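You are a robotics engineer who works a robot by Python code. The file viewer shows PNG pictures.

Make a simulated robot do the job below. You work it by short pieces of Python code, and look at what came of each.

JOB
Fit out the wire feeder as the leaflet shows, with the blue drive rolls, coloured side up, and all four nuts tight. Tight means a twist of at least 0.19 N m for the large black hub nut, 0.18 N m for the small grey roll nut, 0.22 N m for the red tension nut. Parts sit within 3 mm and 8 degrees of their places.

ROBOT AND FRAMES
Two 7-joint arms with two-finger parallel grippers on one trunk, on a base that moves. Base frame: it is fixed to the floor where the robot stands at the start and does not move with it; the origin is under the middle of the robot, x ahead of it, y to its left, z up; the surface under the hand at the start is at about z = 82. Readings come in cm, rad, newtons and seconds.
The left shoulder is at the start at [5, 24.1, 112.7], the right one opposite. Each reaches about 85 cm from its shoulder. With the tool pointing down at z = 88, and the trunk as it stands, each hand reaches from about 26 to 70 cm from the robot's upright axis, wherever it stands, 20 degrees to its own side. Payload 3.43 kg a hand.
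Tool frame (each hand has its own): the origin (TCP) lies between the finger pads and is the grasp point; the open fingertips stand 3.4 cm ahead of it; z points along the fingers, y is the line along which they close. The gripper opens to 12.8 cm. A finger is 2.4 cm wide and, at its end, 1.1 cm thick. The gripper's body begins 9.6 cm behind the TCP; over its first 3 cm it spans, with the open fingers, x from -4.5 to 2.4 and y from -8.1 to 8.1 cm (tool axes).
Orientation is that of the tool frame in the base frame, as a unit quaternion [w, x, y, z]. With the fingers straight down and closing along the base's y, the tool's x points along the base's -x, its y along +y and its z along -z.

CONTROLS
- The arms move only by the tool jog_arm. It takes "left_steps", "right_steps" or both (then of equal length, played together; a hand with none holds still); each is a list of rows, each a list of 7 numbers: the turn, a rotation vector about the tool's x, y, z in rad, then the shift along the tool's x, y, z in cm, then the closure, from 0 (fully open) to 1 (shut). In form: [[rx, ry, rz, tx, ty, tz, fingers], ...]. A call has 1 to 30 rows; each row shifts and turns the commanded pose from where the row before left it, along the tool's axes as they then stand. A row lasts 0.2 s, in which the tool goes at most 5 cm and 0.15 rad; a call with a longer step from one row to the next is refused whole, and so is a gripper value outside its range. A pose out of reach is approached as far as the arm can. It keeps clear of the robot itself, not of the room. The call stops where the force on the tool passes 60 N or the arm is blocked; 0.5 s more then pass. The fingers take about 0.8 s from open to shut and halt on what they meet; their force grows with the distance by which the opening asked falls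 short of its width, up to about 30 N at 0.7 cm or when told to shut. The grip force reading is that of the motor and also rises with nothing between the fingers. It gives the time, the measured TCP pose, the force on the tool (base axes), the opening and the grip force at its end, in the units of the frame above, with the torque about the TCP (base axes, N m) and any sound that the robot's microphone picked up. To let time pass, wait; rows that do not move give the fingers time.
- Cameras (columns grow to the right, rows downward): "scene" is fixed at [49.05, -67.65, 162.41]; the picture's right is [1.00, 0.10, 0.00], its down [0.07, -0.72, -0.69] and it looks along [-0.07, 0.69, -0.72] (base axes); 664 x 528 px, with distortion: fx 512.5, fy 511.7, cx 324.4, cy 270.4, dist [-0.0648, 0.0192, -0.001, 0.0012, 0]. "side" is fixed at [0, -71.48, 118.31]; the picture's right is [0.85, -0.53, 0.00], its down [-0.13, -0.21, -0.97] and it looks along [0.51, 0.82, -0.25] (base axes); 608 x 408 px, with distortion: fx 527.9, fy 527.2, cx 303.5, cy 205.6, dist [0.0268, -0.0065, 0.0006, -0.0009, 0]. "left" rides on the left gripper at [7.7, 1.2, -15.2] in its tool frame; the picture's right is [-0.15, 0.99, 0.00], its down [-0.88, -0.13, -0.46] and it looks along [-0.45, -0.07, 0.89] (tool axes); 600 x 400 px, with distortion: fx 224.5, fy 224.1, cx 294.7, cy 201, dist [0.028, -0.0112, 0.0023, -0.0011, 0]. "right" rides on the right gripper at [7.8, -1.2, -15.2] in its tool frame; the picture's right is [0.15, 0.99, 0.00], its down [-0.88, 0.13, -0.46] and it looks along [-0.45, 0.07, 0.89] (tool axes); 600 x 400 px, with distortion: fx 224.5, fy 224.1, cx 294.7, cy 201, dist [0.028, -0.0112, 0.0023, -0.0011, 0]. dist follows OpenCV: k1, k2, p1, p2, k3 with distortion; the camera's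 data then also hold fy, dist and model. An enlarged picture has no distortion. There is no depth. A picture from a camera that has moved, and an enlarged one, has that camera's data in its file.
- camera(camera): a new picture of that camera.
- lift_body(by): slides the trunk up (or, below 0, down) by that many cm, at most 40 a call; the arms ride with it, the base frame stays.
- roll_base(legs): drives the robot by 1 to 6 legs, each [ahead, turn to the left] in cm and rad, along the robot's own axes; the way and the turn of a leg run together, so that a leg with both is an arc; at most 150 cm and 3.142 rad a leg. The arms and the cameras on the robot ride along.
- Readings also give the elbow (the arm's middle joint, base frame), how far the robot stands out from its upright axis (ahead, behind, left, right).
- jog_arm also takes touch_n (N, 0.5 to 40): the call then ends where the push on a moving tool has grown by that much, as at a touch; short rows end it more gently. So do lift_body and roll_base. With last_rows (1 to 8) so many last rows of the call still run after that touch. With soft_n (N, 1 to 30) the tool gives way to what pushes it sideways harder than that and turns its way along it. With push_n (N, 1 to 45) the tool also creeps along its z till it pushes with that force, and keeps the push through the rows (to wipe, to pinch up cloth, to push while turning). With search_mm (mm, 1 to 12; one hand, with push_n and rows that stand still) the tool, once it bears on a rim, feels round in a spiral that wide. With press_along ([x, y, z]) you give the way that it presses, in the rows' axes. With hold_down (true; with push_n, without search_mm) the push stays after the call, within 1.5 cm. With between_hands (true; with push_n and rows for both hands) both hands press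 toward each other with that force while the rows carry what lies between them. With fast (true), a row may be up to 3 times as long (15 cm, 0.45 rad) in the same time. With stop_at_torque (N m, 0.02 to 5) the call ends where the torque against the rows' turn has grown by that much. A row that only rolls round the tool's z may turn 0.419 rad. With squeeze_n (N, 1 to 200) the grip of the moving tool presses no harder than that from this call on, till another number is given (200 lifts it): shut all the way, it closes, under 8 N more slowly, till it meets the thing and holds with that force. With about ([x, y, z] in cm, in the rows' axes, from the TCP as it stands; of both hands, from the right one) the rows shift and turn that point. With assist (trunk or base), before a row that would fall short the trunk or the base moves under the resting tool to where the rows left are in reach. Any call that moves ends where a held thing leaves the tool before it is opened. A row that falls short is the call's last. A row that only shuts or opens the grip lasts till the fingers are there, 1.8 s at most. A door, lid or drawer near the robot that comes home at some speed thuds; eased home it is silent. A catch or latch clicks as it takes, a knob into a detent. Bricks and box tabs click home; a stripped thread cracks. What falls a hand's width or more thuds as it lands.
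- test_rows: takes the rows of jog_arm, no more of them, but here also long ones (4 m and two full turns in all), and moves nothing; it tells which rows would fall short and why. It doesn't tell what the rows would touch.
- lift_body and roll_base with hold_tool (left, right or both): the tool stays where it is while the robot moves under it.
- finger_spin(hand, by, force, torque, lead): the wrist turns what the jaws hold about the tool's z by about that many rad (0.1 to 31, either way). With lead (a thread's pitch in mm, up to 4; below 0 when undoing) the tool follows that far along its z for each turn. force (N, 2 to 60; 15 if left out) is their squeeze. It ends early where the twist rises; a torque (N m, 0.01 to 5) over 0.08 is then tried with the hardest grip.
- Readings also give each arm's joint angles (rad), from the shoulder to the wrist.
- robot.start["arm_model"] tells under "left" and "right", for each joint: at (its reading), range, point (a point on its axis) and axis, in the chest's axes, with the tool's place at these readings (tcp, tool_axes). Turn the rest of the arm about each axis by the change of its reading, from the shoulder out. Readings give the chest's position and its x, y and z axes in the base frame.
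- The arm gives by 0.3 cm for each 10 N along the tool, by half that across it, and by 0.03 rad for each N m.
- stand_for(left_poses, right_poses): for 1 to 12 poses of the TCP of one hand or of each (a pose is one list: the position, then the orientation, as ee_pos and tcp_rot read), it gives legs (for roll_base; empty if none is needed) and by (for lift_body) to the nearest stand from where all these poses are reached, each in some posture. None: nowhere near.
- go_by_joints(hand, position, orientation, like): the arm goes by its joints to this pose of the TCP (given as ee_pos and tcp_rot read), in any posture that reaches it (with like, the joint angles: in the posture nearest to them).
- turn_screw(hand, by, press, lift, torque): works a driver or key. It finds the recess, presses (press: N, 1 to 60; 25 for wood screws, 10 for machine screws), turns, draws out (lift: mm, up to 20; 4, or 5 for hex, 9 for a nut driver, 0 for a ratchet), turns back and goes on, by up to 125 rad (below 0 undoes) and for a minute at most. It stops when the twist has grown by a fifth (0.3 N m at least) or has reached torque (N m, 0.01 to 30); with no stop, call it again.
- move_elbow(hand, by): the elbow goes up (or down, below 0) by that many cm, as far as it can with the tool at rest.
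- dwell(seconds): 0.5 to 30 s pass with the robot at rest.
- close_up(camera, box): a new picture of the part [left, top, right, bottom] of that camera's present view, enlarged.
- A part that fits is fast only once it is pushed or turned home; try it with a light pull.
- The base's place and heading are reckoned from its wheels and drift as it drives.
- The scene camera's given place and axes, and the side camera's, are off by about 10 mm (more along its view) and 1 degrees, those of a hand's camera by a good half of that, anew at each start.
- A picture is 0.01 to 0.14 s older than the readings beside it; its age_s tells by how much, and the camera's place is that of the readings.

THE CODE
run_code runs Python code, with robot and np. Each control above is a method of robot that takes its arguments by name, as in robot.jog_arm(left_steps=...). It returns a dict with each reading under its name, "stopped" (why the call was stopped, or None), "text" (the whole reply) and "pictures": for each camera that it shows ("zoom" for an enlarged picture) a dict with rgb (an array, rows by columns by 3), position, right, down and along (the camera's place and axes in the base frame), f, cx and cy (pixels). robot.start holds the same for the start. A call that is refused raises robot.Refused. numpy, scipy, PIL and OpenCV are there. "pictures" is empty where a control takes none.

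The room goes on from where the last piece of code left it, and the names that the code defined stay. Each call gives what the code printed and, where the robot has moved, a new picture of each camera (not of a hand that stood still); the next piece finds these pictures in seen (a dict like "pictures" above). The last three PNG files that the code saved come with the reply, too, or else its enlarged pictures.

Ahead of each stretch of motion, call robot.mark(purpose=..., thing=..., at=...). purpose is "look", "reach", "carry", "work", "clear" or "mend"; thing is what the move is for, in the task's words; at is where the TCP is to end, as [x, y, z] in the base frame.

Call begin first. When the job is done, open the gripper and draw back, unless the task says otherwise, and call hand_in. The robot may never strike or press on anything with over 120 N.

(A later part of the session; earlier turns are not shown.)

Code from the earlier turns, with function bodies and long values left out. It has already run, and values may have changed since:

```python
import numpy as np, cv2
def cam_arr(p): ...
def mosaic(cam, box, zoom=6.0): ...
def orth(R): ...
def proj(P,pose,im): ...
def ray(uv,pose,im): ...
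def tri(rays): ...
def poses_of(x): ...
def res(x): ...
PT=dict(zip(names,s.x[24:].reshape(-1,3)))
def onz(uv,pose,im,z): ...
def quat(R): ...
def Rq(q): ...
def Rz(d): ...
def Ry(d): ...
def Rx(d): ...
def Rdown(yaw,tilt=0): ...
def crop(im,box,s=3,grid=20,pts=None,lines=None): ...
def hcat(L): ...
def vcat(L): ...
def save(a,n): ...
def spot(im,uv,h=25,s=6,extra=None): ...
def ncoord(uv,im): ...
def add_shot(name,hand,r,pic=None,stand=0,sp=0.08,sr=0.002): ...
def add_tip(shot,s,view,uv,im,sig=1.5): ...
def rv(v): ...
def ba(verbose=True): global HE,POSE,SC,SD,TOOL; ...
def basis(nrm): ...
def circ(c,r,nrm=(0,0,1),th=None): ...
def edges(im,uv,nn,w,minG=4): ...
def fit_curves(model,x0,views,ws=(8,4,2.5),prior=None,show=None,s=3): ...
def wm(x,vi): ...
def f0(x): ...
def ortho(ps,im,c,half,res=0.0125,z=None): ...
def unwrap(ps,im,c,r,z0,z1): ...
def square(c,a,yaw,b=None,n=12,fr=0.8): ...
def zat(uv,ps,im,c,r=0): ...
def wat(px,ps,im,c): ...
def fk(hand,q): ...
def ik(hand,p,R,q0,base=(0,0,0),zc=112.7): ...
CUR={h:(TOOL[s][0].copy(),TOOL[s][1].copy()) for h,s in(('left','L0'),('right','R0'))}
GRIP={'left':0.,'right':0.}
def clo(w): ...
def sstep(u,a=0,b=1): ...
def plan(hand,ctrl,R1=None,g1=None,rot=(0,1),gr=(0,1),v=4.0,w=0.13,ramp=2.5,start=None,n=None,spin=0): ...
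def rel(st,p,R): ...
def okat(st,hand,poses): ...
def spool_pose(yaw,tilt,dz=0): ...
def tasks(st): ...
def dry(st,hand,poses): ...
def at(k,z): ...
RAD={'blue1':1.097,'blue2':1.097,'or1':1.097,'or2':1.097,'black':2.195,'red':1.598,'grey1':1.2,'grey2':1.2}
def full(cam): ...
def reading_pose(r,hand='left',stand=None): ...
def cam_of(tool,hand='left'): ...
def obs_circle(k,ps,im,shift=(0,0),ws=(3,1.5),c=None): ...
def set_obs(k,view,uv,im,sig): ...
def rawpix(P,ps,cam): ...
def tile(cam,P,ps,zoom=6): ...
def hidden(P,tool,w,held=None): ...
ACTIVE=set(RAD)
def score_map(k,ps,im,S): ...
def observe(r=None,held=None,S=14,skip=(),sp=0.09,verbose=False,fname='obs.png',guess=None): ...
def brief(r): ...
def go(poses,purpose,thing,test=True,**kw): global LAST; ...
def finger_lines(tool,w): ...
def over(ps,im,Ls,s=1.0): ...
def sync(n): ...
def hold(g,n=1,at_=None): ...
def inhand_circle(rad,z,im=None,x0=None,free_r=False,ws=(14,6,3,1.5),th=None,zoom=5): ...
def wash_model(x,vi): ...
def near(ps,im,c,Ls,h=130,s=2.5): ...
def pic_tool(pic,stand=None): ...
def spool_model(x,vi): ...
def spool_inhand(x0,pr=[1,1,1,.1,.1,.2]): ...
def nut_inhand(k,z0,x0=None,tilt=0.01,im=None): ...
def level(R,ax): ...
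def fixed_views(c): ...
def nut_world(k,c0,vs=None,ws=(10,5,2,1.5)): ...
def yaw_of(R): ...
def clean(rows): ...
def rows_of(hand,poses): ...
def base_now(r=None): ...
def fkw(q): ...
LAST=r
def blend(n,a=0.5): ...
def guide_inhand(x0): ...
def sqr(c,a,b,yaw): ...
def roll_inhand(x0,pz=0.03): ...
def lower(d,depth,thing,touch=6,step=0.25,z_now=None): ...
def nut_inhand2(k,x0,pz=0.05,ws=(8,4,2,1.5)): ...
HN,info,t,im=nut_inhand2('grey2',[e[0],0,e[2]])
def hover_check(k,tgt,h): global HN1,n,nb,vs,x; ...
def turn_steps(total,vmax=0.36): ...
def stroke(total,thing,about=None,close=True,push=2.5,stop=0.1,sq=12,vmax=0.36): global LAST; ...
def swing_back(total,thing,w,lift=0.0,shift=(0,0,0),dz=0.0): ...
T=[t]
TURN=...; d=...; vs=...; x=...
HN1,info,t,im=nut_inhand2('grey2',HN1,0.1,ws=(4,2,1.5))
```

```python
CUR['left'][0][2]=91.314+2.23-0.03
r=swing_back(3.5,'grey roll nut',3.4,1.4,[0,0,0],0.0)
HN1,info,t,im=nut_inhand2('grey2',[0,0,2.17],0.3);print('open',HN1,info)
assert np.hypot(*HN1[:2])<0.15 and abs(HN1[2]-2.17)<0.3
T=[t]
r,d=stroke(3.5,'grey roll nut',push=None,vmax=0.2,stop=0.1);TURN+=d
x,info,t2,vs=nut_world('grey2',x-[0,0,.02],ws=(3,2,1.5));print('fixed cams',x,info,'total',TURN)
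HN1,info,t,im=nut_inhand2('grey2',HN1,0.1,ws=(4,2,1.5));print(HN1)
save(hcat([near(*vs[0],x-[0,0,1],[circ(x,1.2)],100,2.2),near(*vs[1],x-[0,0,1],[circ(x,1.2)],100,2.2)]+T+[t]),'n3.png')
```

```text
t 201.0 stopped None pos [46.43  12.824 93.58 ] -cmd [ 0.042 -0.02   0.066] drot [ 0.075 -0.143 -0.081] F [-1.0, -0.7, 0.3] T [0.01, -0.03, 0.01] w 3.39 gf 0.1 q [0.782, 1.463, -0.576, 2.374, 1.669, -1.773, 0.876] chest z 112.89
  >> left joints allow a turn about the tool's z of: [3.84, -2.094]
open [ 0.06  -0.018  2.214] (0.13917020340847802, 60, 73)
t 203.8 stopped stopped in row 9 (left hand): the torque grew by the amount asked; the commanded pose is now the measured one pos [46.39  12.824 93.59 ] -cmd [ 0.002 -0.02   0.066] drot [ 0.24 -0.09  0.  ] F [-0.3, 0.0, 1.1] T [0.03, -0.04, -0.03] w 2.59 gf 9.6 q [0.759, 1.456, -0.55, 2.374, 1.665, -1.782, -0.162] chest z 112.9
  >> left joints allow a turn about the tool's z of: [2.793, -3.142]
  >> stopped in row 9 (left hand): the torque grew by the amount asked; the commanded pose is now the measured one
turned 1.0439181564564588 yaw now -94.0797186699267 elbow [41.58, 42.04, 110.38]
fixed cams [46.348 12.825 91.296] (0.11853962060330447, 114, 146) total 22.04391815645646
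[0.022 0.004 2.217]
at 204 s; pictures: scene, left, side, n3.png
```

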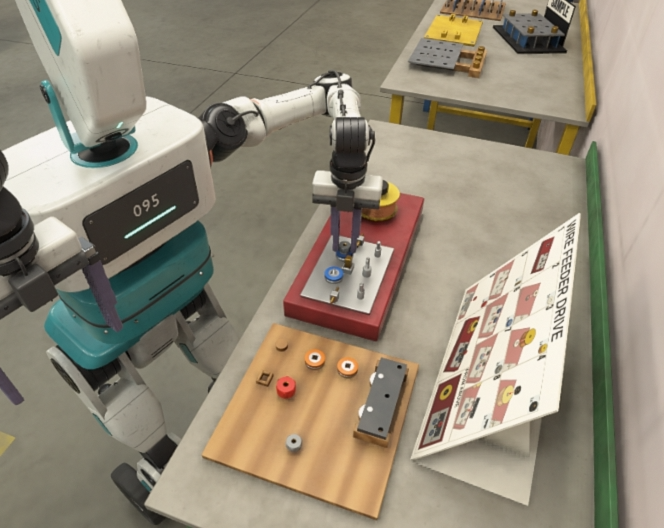

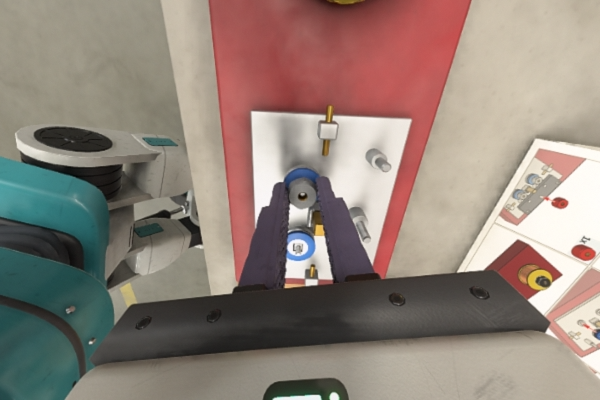

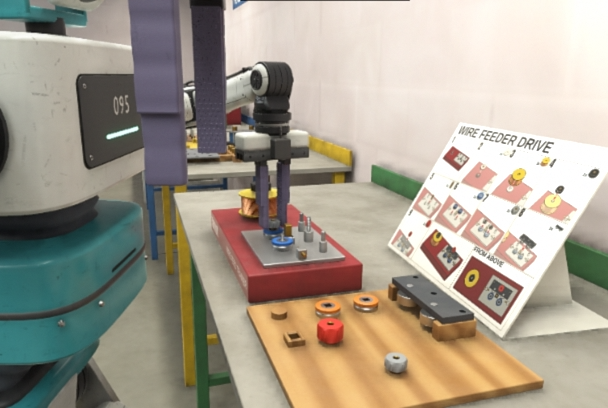

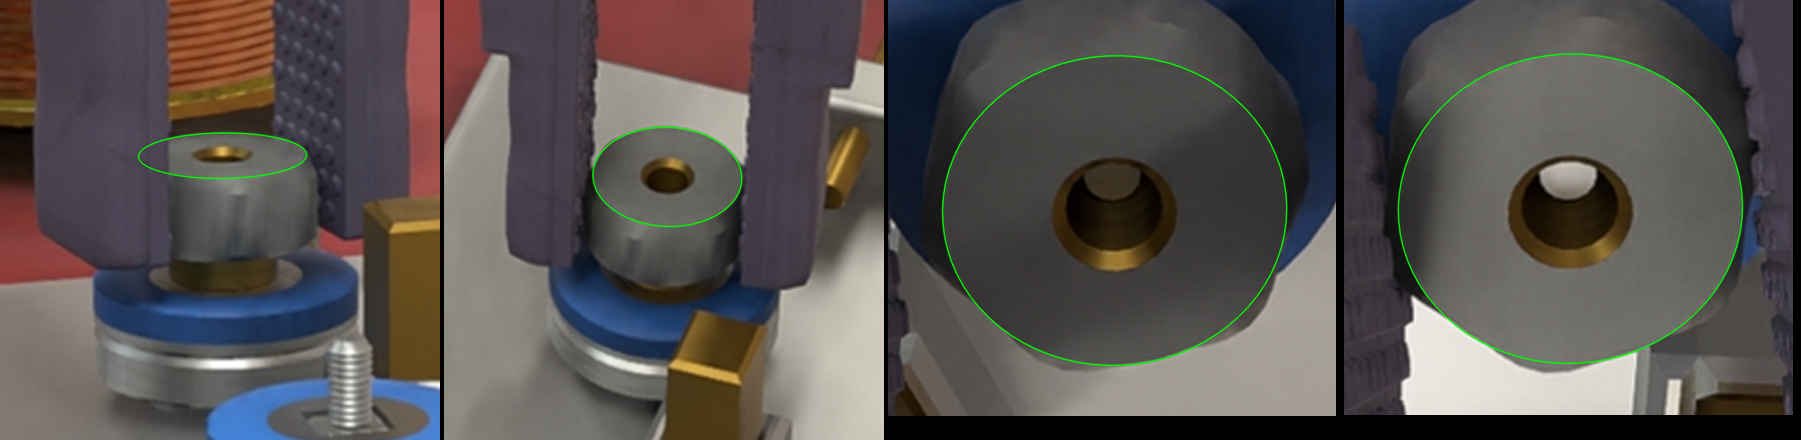

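```python
def lobe_strip(k,c,vs,r):
    return vcat([unwrap(ps,im,c,r,c[2]-1.0,c[2]+0.3)[:,:720] for ps,im in vs])
s0=lobe_strip('grey2',x,vs,1.38)
r,d=stroke(0.7,'grey roll nut',push=None,vmax=0.03,stop=0.28,sq=200);TURN+=d
x,info,t2,vs=nut_world('grey2',x,ws=(3,2,1.5));print('fixed cams',x,info,'total',TURN)
HN1,info,t,im=nut_inhand2('grey2',HN1,0.1,ws=(4,2,1.5));print(HN1)
save(hcat([vcat([s0,lobe_strip('grey2',x,vs,1.38)]),near(*vs[0],x-[0,0,1],[],100,2.2),t]),'n3.png')
```

```text
t 210.7 stopped stopped in row 17 (left hand): the torque grew by the amount asked; the commanded pose is now the measured one pos [46.38  12.824 93.58 ] -cmd [-0.008 -0.02   0.066] drot [ 0.116 -0.197  0.   ] F [-1.7, 2.1, 0.4] T [-0.06, -0.25, -0.1] w 2.53 gf 28.5 q [0.752, 1.454, -0.541, 2.375, 1.665, -1.782, -0.59] chest z 112.89
  >> left joints allow a turn about the tool's z of: [2.269, -3.491]
  >> stopped in row 17 (left hand): the torque grew by the amount asked; the commanded pose is now the measured one
turned 0.42928839688390275 yaw now -118.67613200531135 elbow [41.58, 42.04, 110.38]
fixed cams [46.348 12.82  91.295] (0.12034078810066914, 112, 146) total 22.47320655334036
[0.024 0.004 2.213]
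at 211 s; pictures: scene, left, side, n3.png
```

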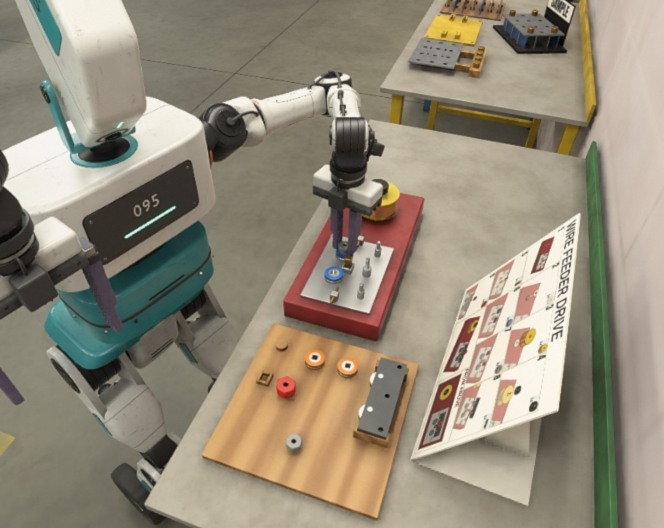

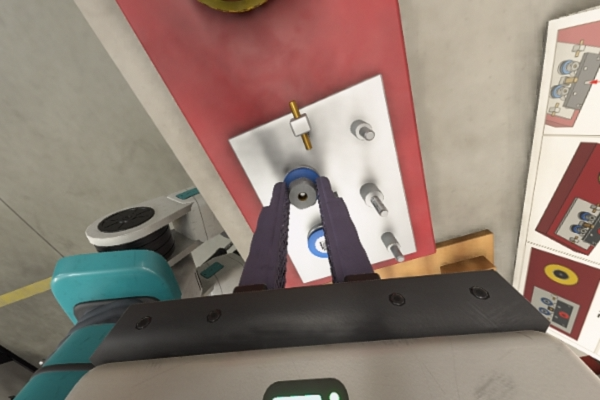

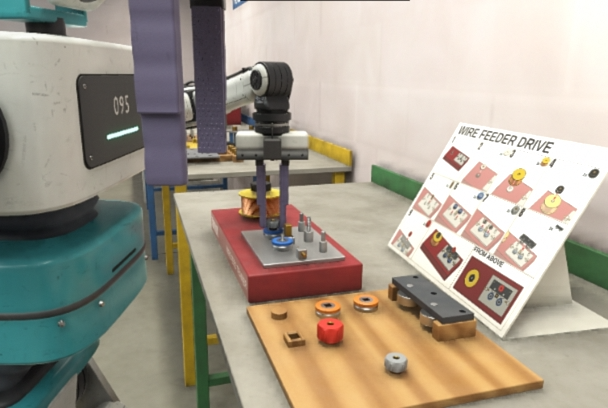

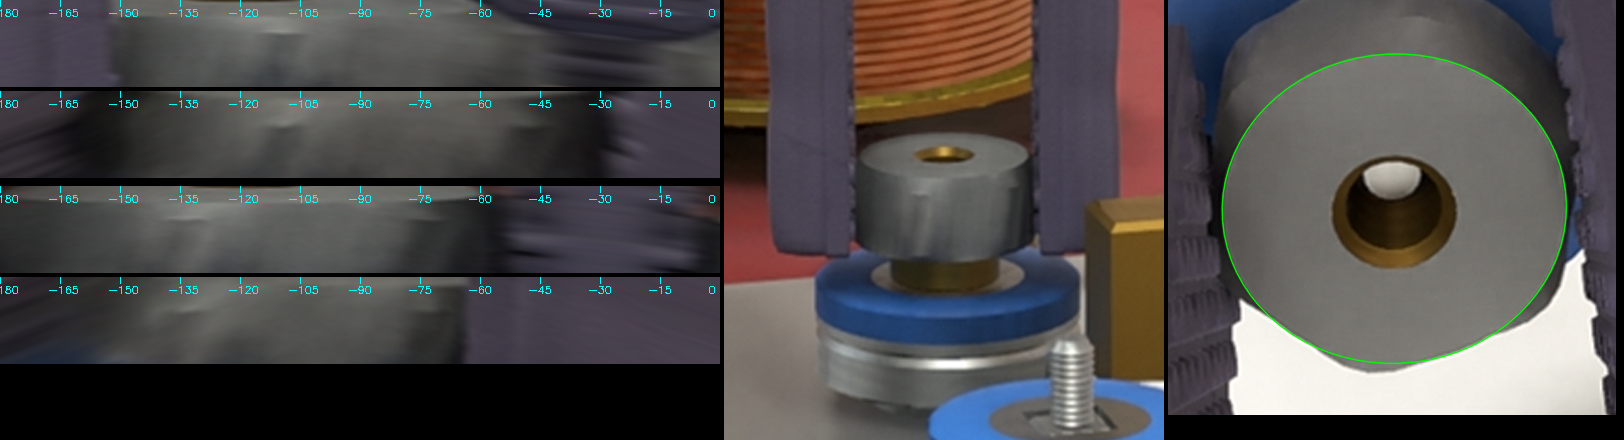

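```python
def lean(a,thing):
    p,R=CUR['left'];PL=[(p,R@rv([0,0,a*f]),1.0) for f in(1/3,2/3,1)]
    return go(PL,'work',thing,test=False)
r=lean(0.04,'grey roll nut')
```

```text
t 211.5 stopped None pos [46.38  12.824 93.58 ] -cmd [-0.008 -0.02   0.066] drot [ 0.212 -0.144  0.857] F [-0.8, -1.2, -0.3] T [0.13, 0.03, 0.34] w 2.53 gf 28.6 q [0.75, 1.456, -0.541, 2.377, 1.665, -1.782, -0.616] chest z 112.89
  >> left joints allow a turn about the tool's z of: [2.269, -3.491]
at 212 s; pictures: scene, side
```

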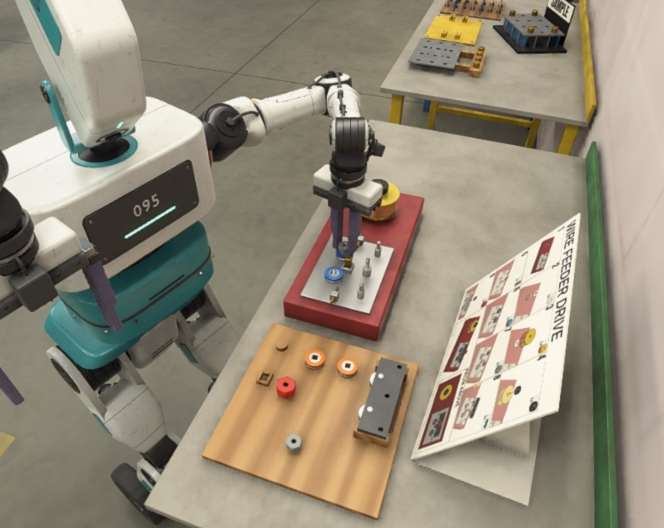

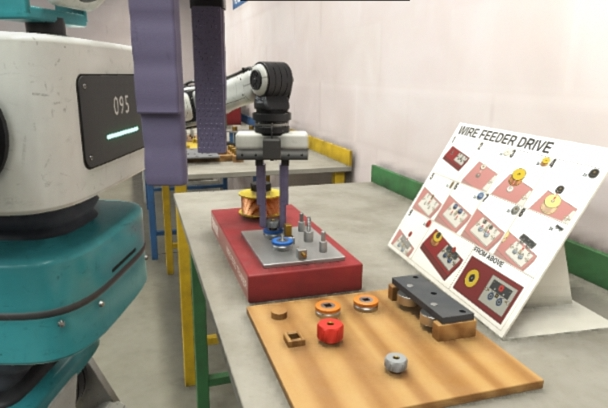

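```python
PT['nut1']=x.copy();RAD['nut1']=1.2;ACTIVE.discard('shaft1')
p0,R0_=CUR['left'];CUR['left']=(np.r_[(x-R0_@HN1)[:2],93.51],rv(np.radians([0.1,-0.12,0]))@R0_);p0,R0_=CUR['left']
op=hold(clo(3.4),1)
P1=op+plan('left',[p0+[0,0,2.2],p0+[-0.1,-0.3,3.2]],start=op[-1],ramp=1.5,v=3)
p1=P1[-1][0];RN=Rdown(-36);preN=PT['grey1']+[0,0,3.4+1.2]
PL=plan('left',[p1+[0,-10,2],preN+[2,10,8],preN+[0,1,4.5],preN+[0,0,2],preN],RN,clo(4.2),rot=(0.04,0.88),gr=(0.1,0.7),ramp=3,w=0.14,start=P1[-1])
t=robot.test_rows(left_steps=rows_of('left',P1+PL+[(PT['grey1']+[0,0,2.2],RN,0.7)]))['text'];print(t)
if 'every row' in t:
    r=go(P1,'clear','grey roll nut')
    r=go(PL,'reach','grey roll nut');print(r['left_elbow'])
    n=observe()
    print('nut in tool',TOOL[n][1].T@(PT['grey1']-TOOL[n][0]))
```

```text
every row is in reach
t 213.0 stopped None pos [46.298 12.414 96.93 ] -cmd [ 0.066 -0.087  0.22 ] drot [ 0.012 -0.08   0.188] F [0.1, -0.2, 0.6] T [0.0, 0.0, 0.0] w 3.44 gf 0.0 q [0.859, 1.374, -0.494, 2.351, 1.745, -1.929, -0.576] chest z 112.89
  >> left joints allow a turn about the tool's z of: [2.443, -3.491]
t 216.7 stopped None pos [ 40.584 -28.789  89.54 ] -cmd [0.291 0.042 0.016] drot [-0.289 -0.147  0.564] F [0.4, -0.9, 0.8] T [-0.02, 0.0, -0.02] w 4.02 gf 0.1 q [1.534, 0.037, -1.51, 1.269, 1.517, -1.616, 1.206] chest z 112.98
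  >> left joints allow a turn about the tool's z of: [4.189, -1.745]
[46.18, 0.85, 111.87]
L23 ['grey1', 'h1', 'h2', 'or1', 'or2', 'red'] max res 0.2 | tool [ 40.478 -28.862  89.622] minus cmd [ 0.185 -0.03   0.098] rot deg [-0.136 -0.045  0.564] | vs reading [-0.011  0.003  0.051] [0.152 0.103 0.   ]
nut in tool [ 0.173 -0.074  4.7  ]
at 217 s; pictures: scene, left, side, obs.png
```

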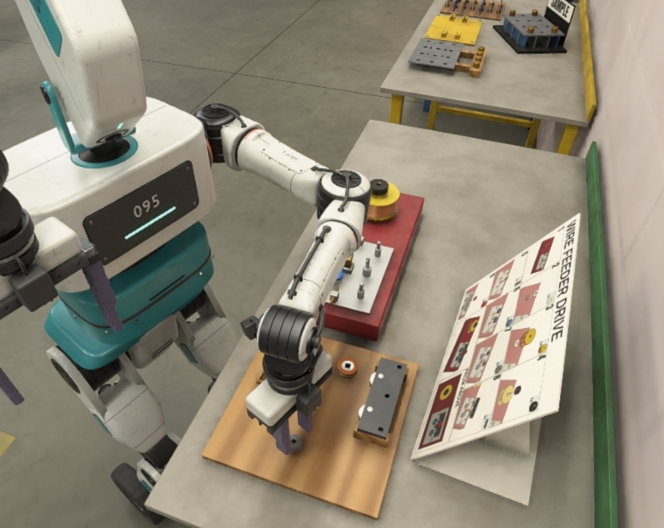

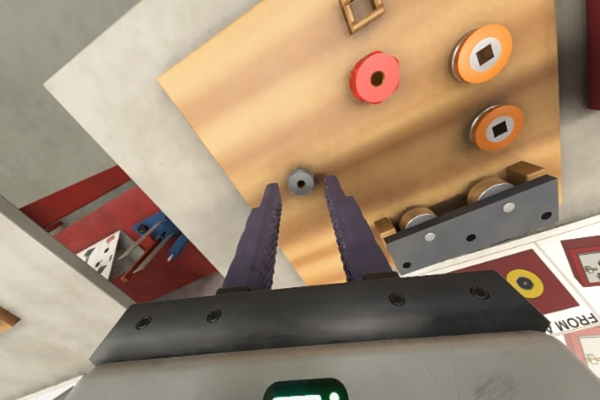

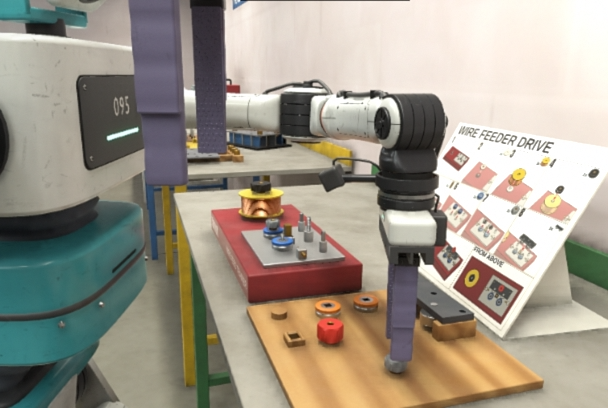

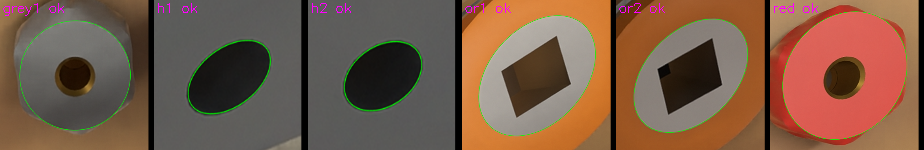

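```python
blend(n,0.7)
g=PT['grey1']+[0,0,2.2]
PL=plan('left',[g+[0,0,1.2],g],RN,clo(3.7),v=1.4,ramp=1.5)
r=go(PL+hold(1.0,1,PL[-1]),'reach','grey roll nut',squeeze_n=12)
ACTIVE.discard('grey1')
n=observe(held=(1.4,2.2,4))
e=TOOL[n][1].T@(PT['grey1']-TOOL[n][0]);AXN=TOOL[n][1].T@[0,0,-1.];print('expected',e,AXN)
HN,info,t,im=nut_inhand2('grey1',[e[0],0,e[2]]);print(HN,info);save(hcat([im['rgb'],t]),'n1.png')
assert abs(r['left_gripper_width']-2.65)<0.15 and info[1]>45 and abs(HN[0])<0.3
blend(n,0.7);p0=CUR['left'][0]
R1=Rdown(50)
hov=PT['shaft2']+[0.08,0,0.5+1.8]-R1@HN
PL=plan('left',[p0+[0,0,5],p0+[0,3,10],p0+[2,17,12],hov+[0,-3,4],hov+[0,0,3],hov+[0,0,1.5],hov],R1,rot=(.12,.9),ramp=3.5,w=0.14)
r=go(PL,'carry','grey roll nut')
hover_check('grey1','shaft2',1.8)
```

```text
t 218.6 stopped None pos [ 40.598 -28.829  87.19 ] -cmd [0.3   0.003 0.068] drot [ 0.327 -0.107 -0.161] F [-0.5, 0.0, -0.7] T [0.0, -0.02, -0.02] w 2.65 gf 11.0 q [1.494, 0.03, -1.532, 1.255, 1.487, -1.588, 1.189] chest z 112.98
  >> left joints allow a turn about the tool's z of: [4.189, -1.745]
L24 ['h1', 'h2', 'or1', 'or2', 'red'] max res 0.16 | tool [ 40.451 -28.886  87.142] minus cmd [ 0.153 -0.053  0.02 ] rot deg [ 0.288 -0.045 -0.055] | vs reading [-0.041 -0.016 -0.028] [-0.039  0.062  0.103]
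expected [ 0.15  -0.056  2.218] [-0.002 -0.005  1.   ]
[0.171 0.005 2.163] (0.06062053980907252, 63, 73)
t 222.6 stopped None pos [44.79  6.33 95.22] -cmd [0.04  0.137 0.101] drot [-0.096  0.208 -0.212] F [0.5, -0.6, -0.5] T [-0.01, 0.0, 0.01] w 2.65 gf 10.8 q [1.583, 1.243, -1.349, 2.337, 1.738, -1.733, 2.571] chest z 113.03
  >> left joints allow a turn about the tool's z of: [5.585, -0.349]
L25 ['h1', 'h2', 'or1', 'or2', 'pinB'] max res 0.15 | tool [44.744  6.381 95.157] minus cmd [-0.007  0.188  0.038] rot deg [-0.142  0.123 -0.246] | vs reading [ 0.037  0.061 -0.013] [-0.046 -0.085 -0.029]
[0.172 0.004 2.163] nut bottom [44.621  6.242 91.194] target [44.551  6.065 90.653]
fixed cams [44.629  6.257 92.974] (0.14479703340809502, 97, 146)
at 223 s; pictures: scene, left, side, n1.png, obs.png, n2.png
```

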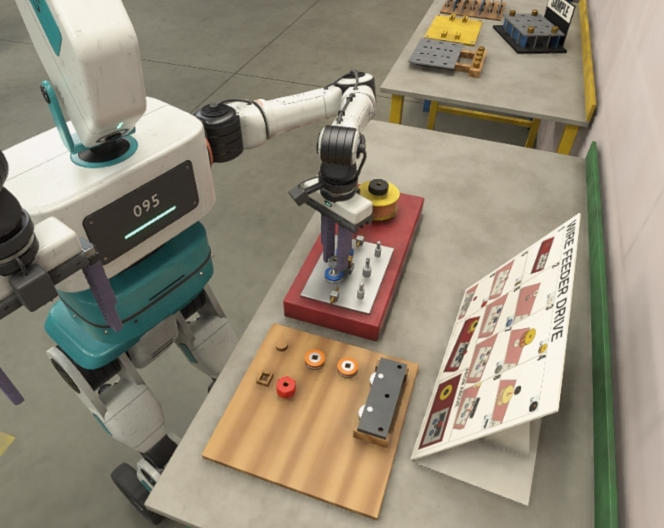

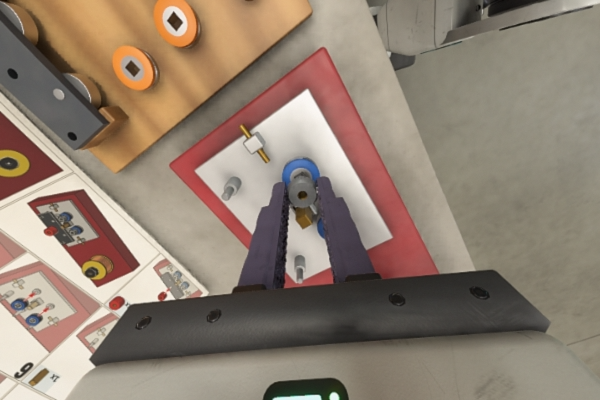

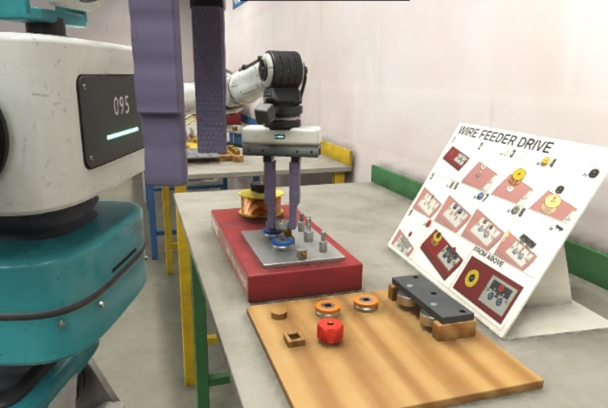

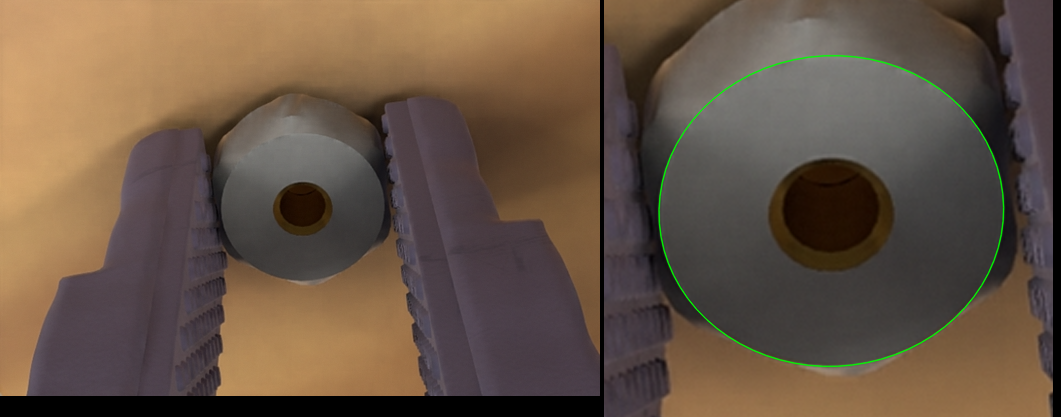

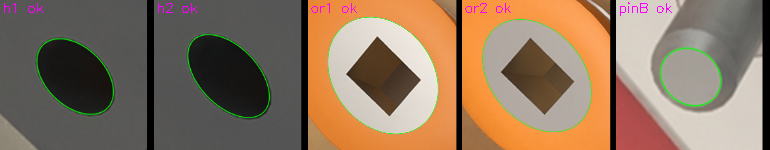

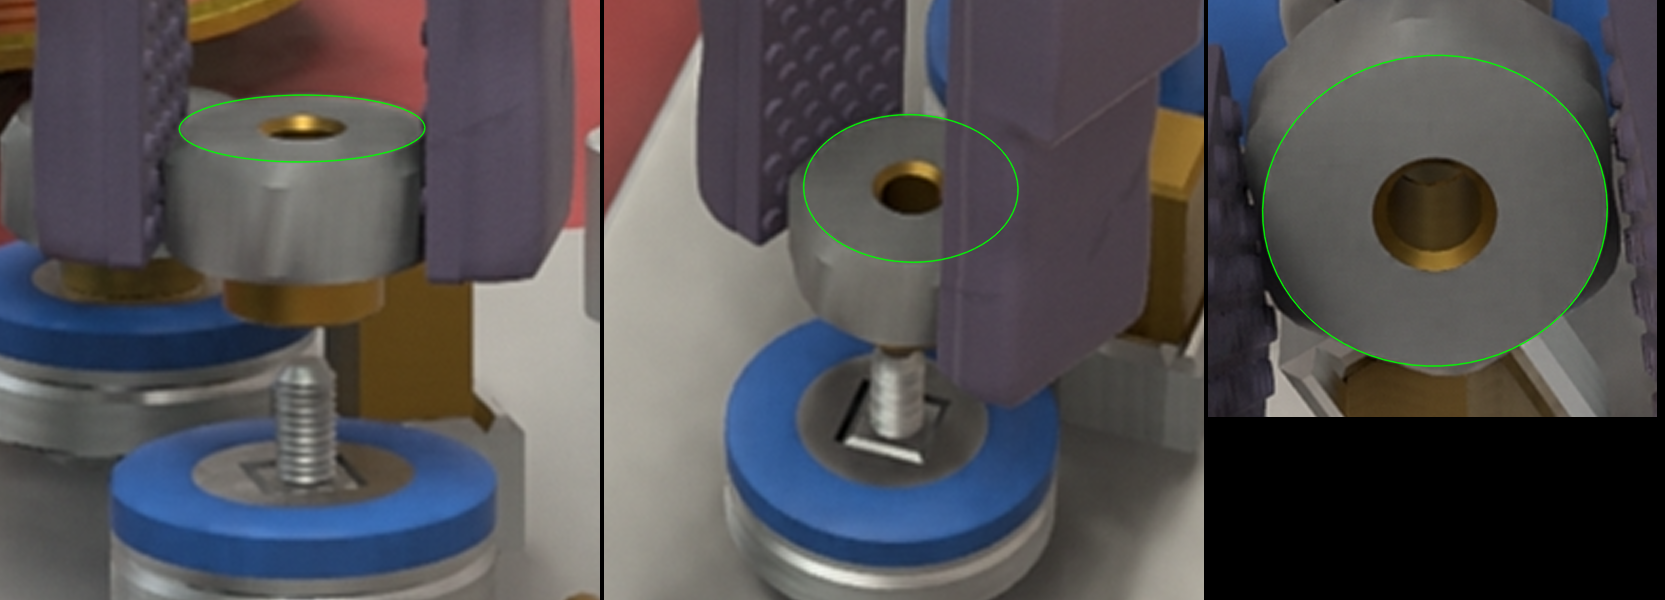

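```python
r=lower(0.75*(PT['shaft2']-(nb+x)/2),1.65,'grey roll nut',touch=3,step=0.15,z_now=95.14)
x,info,t2,vs=nut_world('grey1',at('shaft2',CUR['left'][0][2]-2.23),ws=(6,3,1.5));print('fixed cams',x,info)
HN1,info,t,im=nut_inhand2('grey1',HN,0.01,ws=(4,2,1.5));print(HN1)
save(hcat([near(*vs[0],x-[0,0,1],[circ(x,1.2)],100,3),near(*vs[1],x-[0,0,1],[circ(x,1.2)],100,3),t]),'n3.png')
```

```text
t 224.9 stopped stopped in row 9 (left hand): the force on the tool changed by as much as was asked; the commanded pose now lies on the row's line, as far along as the tool got pos [44.687  6.297 93.89 ] -cmd [-0.064  0.103  0.4  ] drot [ 0.056  0.152 -0.216] F [-1.0, 3.6, 0.8] T [0.05, 0.01, 0.01] w 2.65 gf 11.2 q [1.576, 1.239, -1.393, 2.344, 1.702, -1.7, 2.576] chest z 113.04
  >> left joints allow a turn about the tool's z of: [5.585, -0.349]
  >> stopped in row 9 (left hand): the force on the tool changed by as much as was asked; the commanded pose now lies on the row's line, as far along as the tool got
fixed cams [44.544  6.067 91.652] (0.1748937356822808, 91, 146)
[0.172 0.007 2.165]
at 225 s; pictures: scene, left, side, n3.png
```

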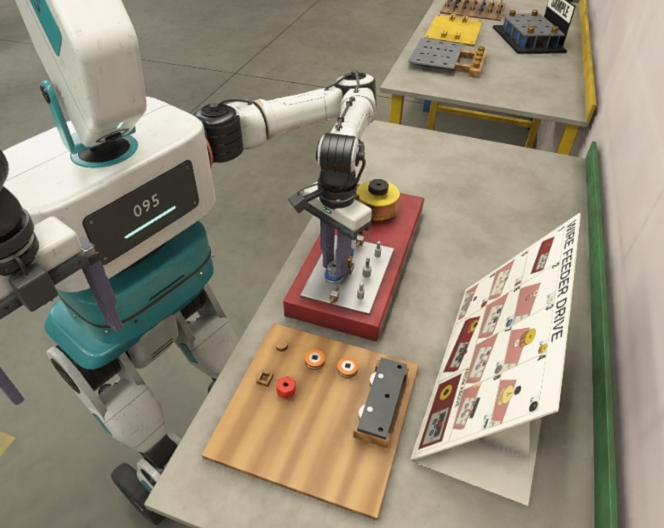

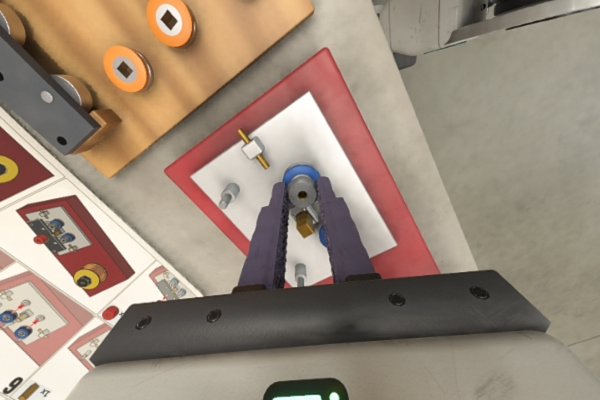

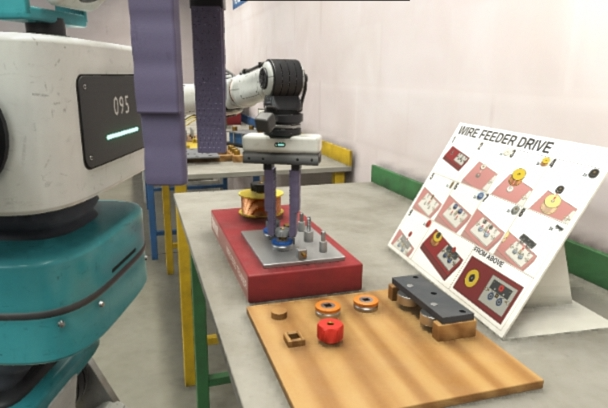

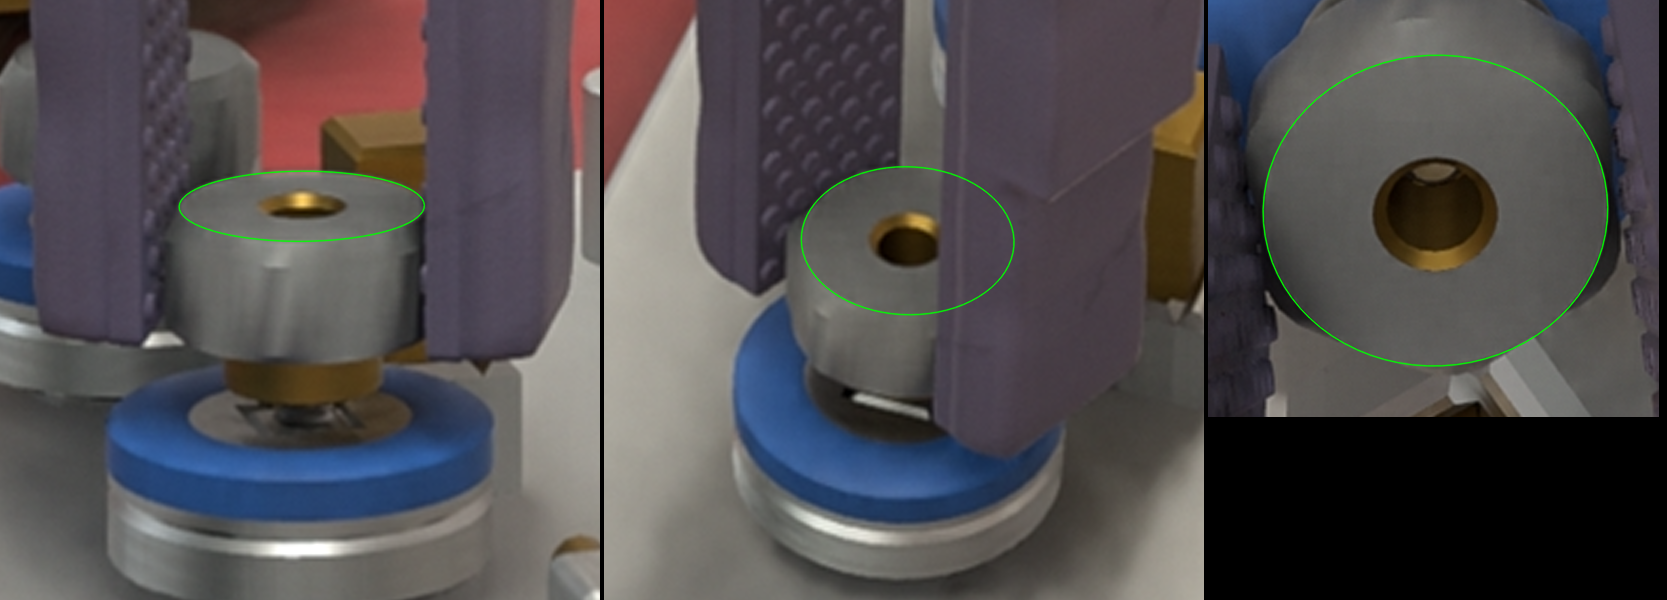

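```python
CUR['left'][0][2]=91.652+2.165;ACTIVE.discard('shaft2')
r,TURN=stroke(5.4,'grey roll nut',about=HN1,close=False,push=3.5,vmax=0.32)
x,info,t2,vs=nut_world('grey1',x-[0,0,.08],ws=(3,2,1.5));print('fixed cams',x,info)
HN1,info,t,im=nut_inhand2('grey1',HN,0.05,ws=(4,2,1.5));print(HN1)
save(hcat([near(*vs[0],x-[0,0,1],[circ(x,1.2)],100,3),near(*vs[1],x-[0,0,1],[circ(x,1.2)],100,3),t]),'n3.png')
```

```text
t 229.1 stopped None pos [44.576  6.197 93.82 ] -cmd [-0.034 -0.039  0.073] drot [ 0.264 -0.22   0.411] F [1.1, 3.5, 1.9] T [0.01, 0.05, 0.0] w 2.65 gf 11.0 q [1.321, 1.21, -1.115, 2.351, 1.663, -1.794, -2.794] chest z 113.04
  >> left joints allow a turn about the tool's z of: [0.175, -5.76]
turned 5.4 yaw now 100.6027906293555 elbow [46.87, 35.56, 110.75]
fixed cams [44.545  6.063 91.566] (0.190436762844995, 99, 146)
[0.16  0.001 2.16 ]
at 229 s; pictures: scene, left, side, n3.png
```

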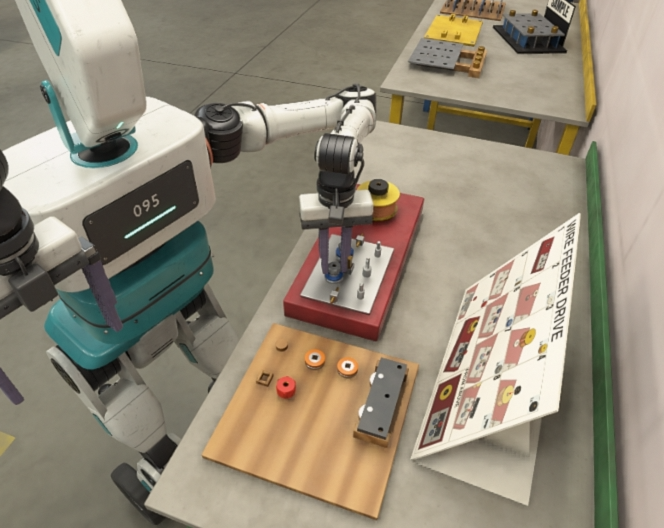

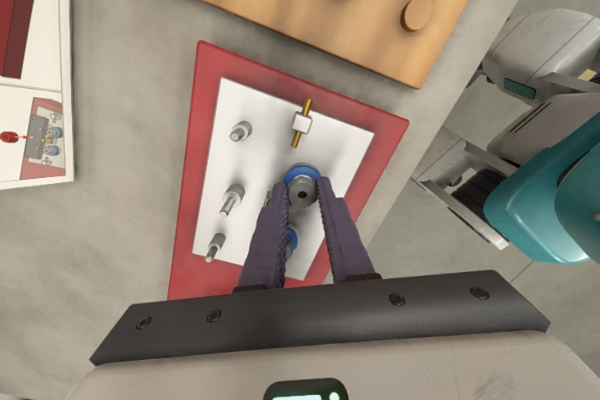

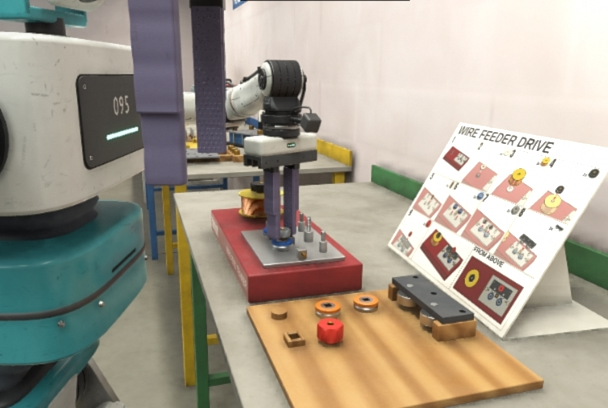

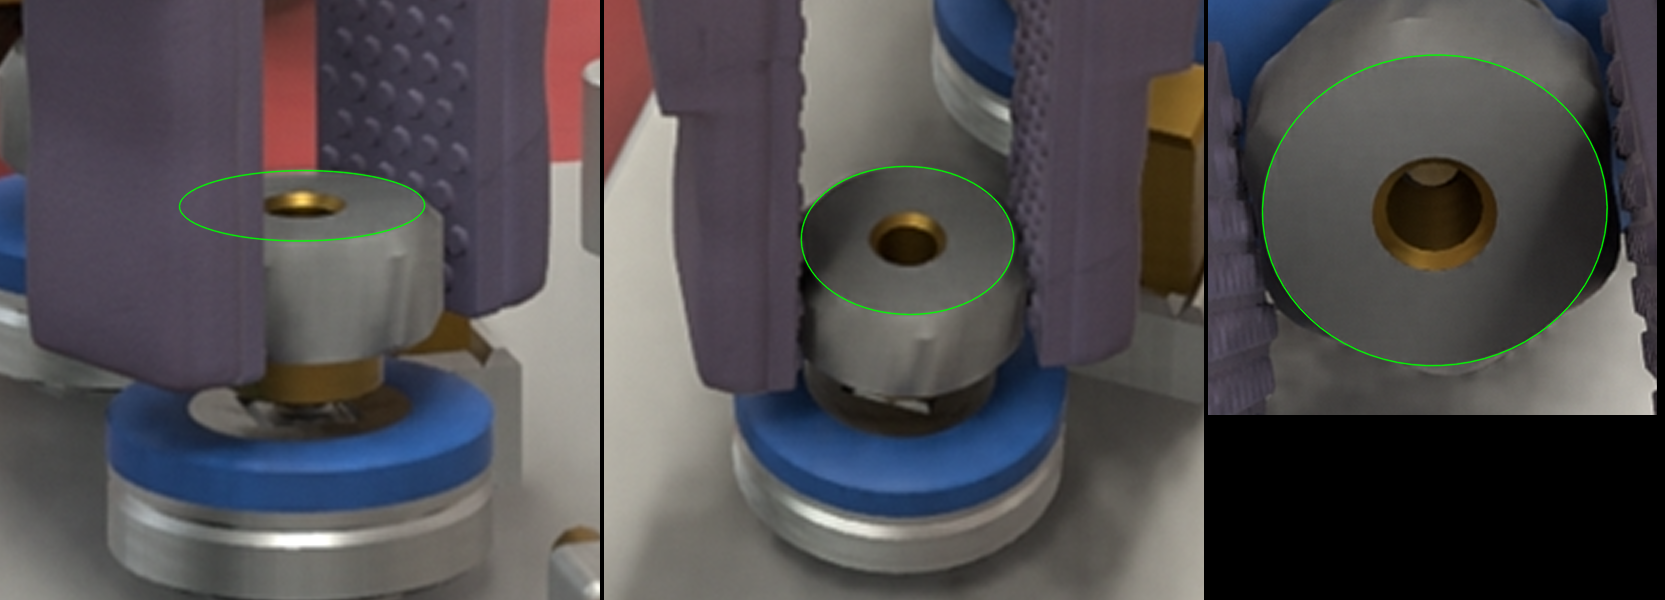

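```python
for i in range(3):
    sh=CUR['left'][1]@[0.16,0,0]+[0.0,0.05,0] if i==0 else [0,0,0]
    r=swing_back(5.2,'grey roll nut',3.4,1.4,sh,0.08)
    HN1,info,t,im=nut_inhand2('grey1',[0,0,2.17],0.3);print('open',HN1,info)
    assert np.hypot(*HN1[:2])<0.16 and abs(HN1[2]-2.17)<0.3 and r['left_elbow'][2]>105.5
    r,d=stroke(5.2,'grey roll nut');TURN+=d
    x,info,t2,vs=nut_world('grey1',x-[0,0,.08],ws=(3,2,1.5));print('fixed cams',x,info,'total',TURN)
    if r['stopped'] or r['left_elbow'][2]<105.5: break
HN1,info,t,im=nut_inhand2('grey1',HN1,0.1,ws=(4,2,1.5));print(HN1)
save(hcat([near(*vs[0],x-[0,0,1],[circ(x,1.2)],100,2.2),near(*vs[1],x-[0,0,1],[circ(x,1.2)],100,2.2),t]),'n3.png')
```

```text
t 233.6 stopped None pos [44.685  5.967 93.75 ] -cmd [ 0.046 -0.162 -0.077] drot [0.071 0.146 0.088] F [0.5, 0.2, 0.5] T [0.01, 0.04, 0.01] w 3.48 gf 0.0 q [1.433, 1.222, -1.244, 2.346, 1.677, -1.745, 2.393] chest z 113.06
  >> left joints allow a turn about the tool's z of: [5.411, -0.524]
open [-0.039  0.002  2.084] (0.11066332125028092, 64, 73)
t 238.4 stopped None pos [44.606  6.287 93.66 ] -cmd [-0.033  0.158 -0.077] drot [ 0.323  0.029 -0.323] F [-0.4, 2.8, 2.9] T [0.03, 0.07, 0.04] w 2.65 gf 10.4 q [1.229, 1.185, -1.016, 2.347, 1.646, -1.831, -2.8] chest z 113.06
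  >> left joints allow a turn about the tool's z of: [0.175, -5.76]
turned 5.2 yaw now 100.60279062935548 elbow [47.24, 35.17, 109.69]
fixed cams [44.545  6.066 91.481] (0.20934521430843114, 100, 146) total 10.600000000000001
t 242.7 stopped None pos [44.865  6.066 93.63 ] -cmd [ 0.226 -0.063 -0.187] drot [ 0.217  0.075 -0.021] F [0.0, 0.4, 0.2] T [0.0, -0.01, -0.01] w 3.47 gf 0.0 q [1.293, 1.203, -1.101, 2.346, 1.646, -1.791, 2.395] chest z 113.35
  >> left joints allow a turn about the tool's z of: [5.411, -0.524]
open [0.025 0.094 2.288] (0.14560230471111593, 63, 73)
t 247.6 stopped None pos [44.776  6.096 93.49 ] -cmd [ 0.136 -0.033 -0.187] drot [-0.073 -0.088 -0.162] F [0.2, 3.1, 3.4] T [0.02, 0.03, 0.04] w 2.65 gf 9.7 q [1.138, 1.169, -0.93, 2.351, 1.618, -1.855, -2.8] chest z 113.35
  >> left joints allow a turn about the tool's z of: [0.175, -5.76]
turned 5.2 yaw now 100.60279062935548 elbow [47.23, 35.18, 108.79]
fixed cams [44.546  6.066 91.398] (0.21830151111722468, 96, 146) total 15.8
t 251.9 stopped None pos [44.765  6.046 93.45 ] -cmd [ 0.126 -0.083 -0.307] drot [0.217 0.075 0.088] F [0.7, 0.0, 0.9] T [-0.01, -0.02, 0.03] w 3.34 gf 0.1 q [1.216, 1.185, -1.021, 2.347, 1.632, -1.824, 2.407] chest z 113.31
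  >> left joints allow a turn about the tool's z of: [5.411, -0.524]
open [-0.059  0.051  2.133] (0.11740444024566019, 63, 73)
t 257.0 stopped None pos [44.755  6.066 93.46 ] -cmd [ 0.116 -0.063 -0.307] drot [ 0.073  0.088 -0.001] F [-0.1, 0.9, 0.2] T [0.02, -0.01, 0.02] w 2.64 gf 10.7 q [1.089, 1.157, -0.88, 2.349, 1.609, -1.876, -2.801] chest z 113.3
  >> left joints allow a turn about the tool's z of: [0.175, -5.76]
turned 5.2 yaw now 100.60279062935548 elbow [47.2, 34.85, 107.85]
fixed cams [44.546  6.067 91.315] (0.17930581980398183, 102, 146) total 21.0
[-0.047  0.004  2.109]
at 257 s; pictures: scene, left, side, n3.png
```

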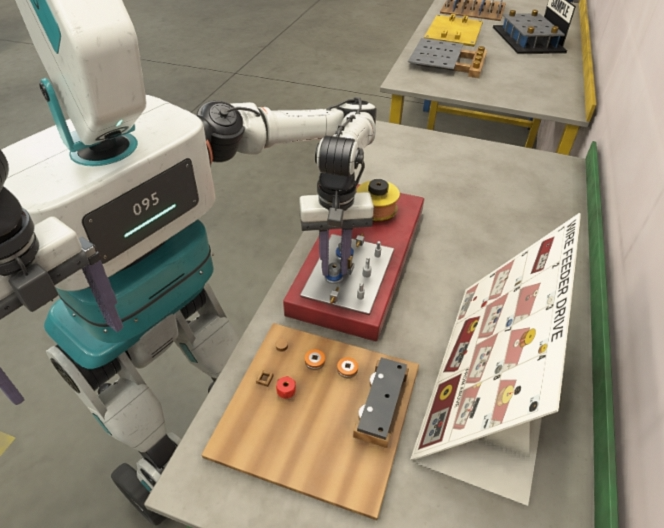

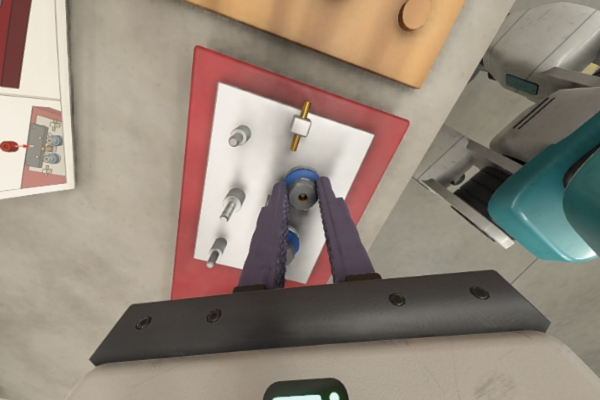

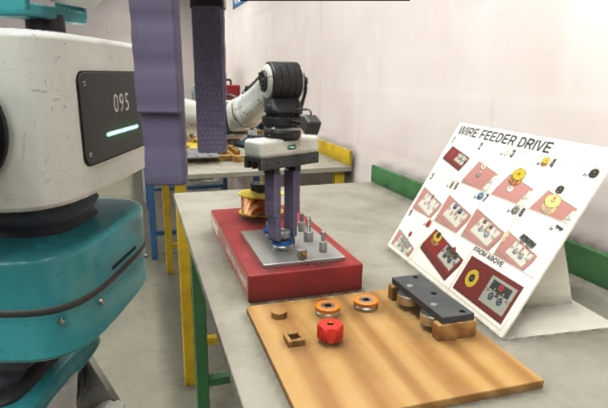

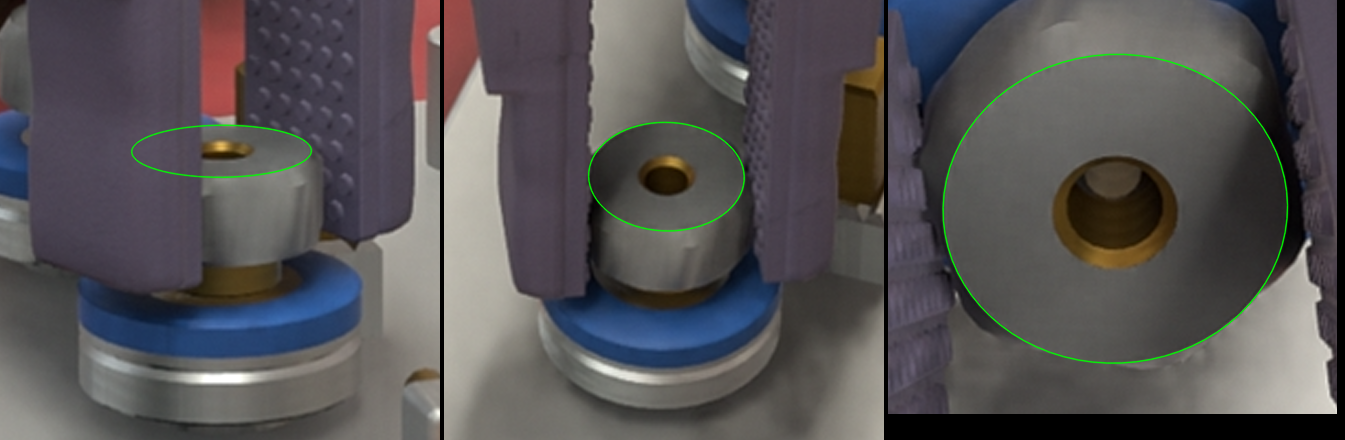

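```python
CUR['left'][0][2]=91.315+2.11
r=swing_back(3.0,'grey roll nut',3.4,1.5,[0,0,0],0.04)
HN1,info,t,im=nut_inhand2('grey1',[0,0,2.17],0.3);print('open',HN1,info)
assert np.hypot(*HN1[:2])<0.16 and abs(HN1[2]-2.17)<0.3
def tighten(steps,thing,stop):
    global LAST
    rows=[[0,0,0,0,0,0,1.0]]+[[0,0,float(a),0,0,0,1.0] for a in steps]
    p,R=CUR['left'];robot.mark(purpose='work',thing=thing,at=[float(v) for v in p])
    r=robot.jog_arm(left_steps=rows,stop_at_torque=stop,squeeze_n=200);LAST=r;GRIP['left']=1.0
    done=np.radians((yaw_of(R)-yaw_of(reading_pose(r)[1])+5)%360-5) if r['stopped'] else sum(steps)
    CUR['left']=(p,R@rv([0,0,done]));brief(r);print('turned',done,'yaw',yaw_of(CUR['left'][1]));return r,done
T=[t]
r,d=tighten([0.1,0.2,0.2,0.15,0.1,0.07,0.05]+[0.04]*22,'grey roll nut',0.3);TURN+=d
x,info,t2,vs=nut_world('grey1',x-[0,0,.02],ws=(3,2,1.5));print('fixed cams',x,info,'total',TURN)
HN1,info,t,im=nut_inhand2('grey1',HN1,0.1,ws=(4,2,1.5));print(HN1)
save(hcat([near(*vs[0],x-[0,0,1],[circ(x,1.2)],100,2.2),near(*vs[1],x-[0,0,1],[circ(x,1.2)],100,2.2)]+T+[t]),'n3.png')
```

```text
t 260.6 stopped None pos [44.834  5.846 93.47 ] -cmd [ 0.195 -0.283  0.005] drot [-0.245  0.076 -0.006] F [0.0, -0.3, 0.0] T [0.0, 0.0, -0.01] w 3.43 gf 0.1 q [1.189, 1.187, -0.988, 2.347, 1.628, -1.827, 0.194] chest z 113.18
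  >> left joints allow a turn about the tool's z of: [3.142, -2.793]
open [ 0.002 -0.069  2.03 ] (0.0979168806878927, 62, 73)
t 267.8 stopped stopped in row 23 (left hand): the torque grew by the amount asked; the commanded pose is now the measured one pos [44.626  6.177 93.46 ] -cmd [-0.013  0.048 -0.005] drot [0.207 0.249 0.   ] F [-2.2, 1.3, 0.1] T [0.21, -0.09, -0.02] w 2.55 gf 30.0 q [1.168, 1.178, -0.97, 2.347, 1.627, -1.838, -1.225] chest z 113.2
  >> left joints allow a turn about the tool's z of: [1.745, -4.189]
  >> stopped in row 23 (left hand): the torque grew by the amount asked; the commanded pose is now the measured one
turned 1.426621010811755 yaw -169.2492337155985
fixed cams [44.487  5.958 91.343] (0.5525326970195042, 30, 146) total 22.426621010811754
[0.096 0.001 2.067]
at 268 s; pictures: scene, left, side, n3.png
```

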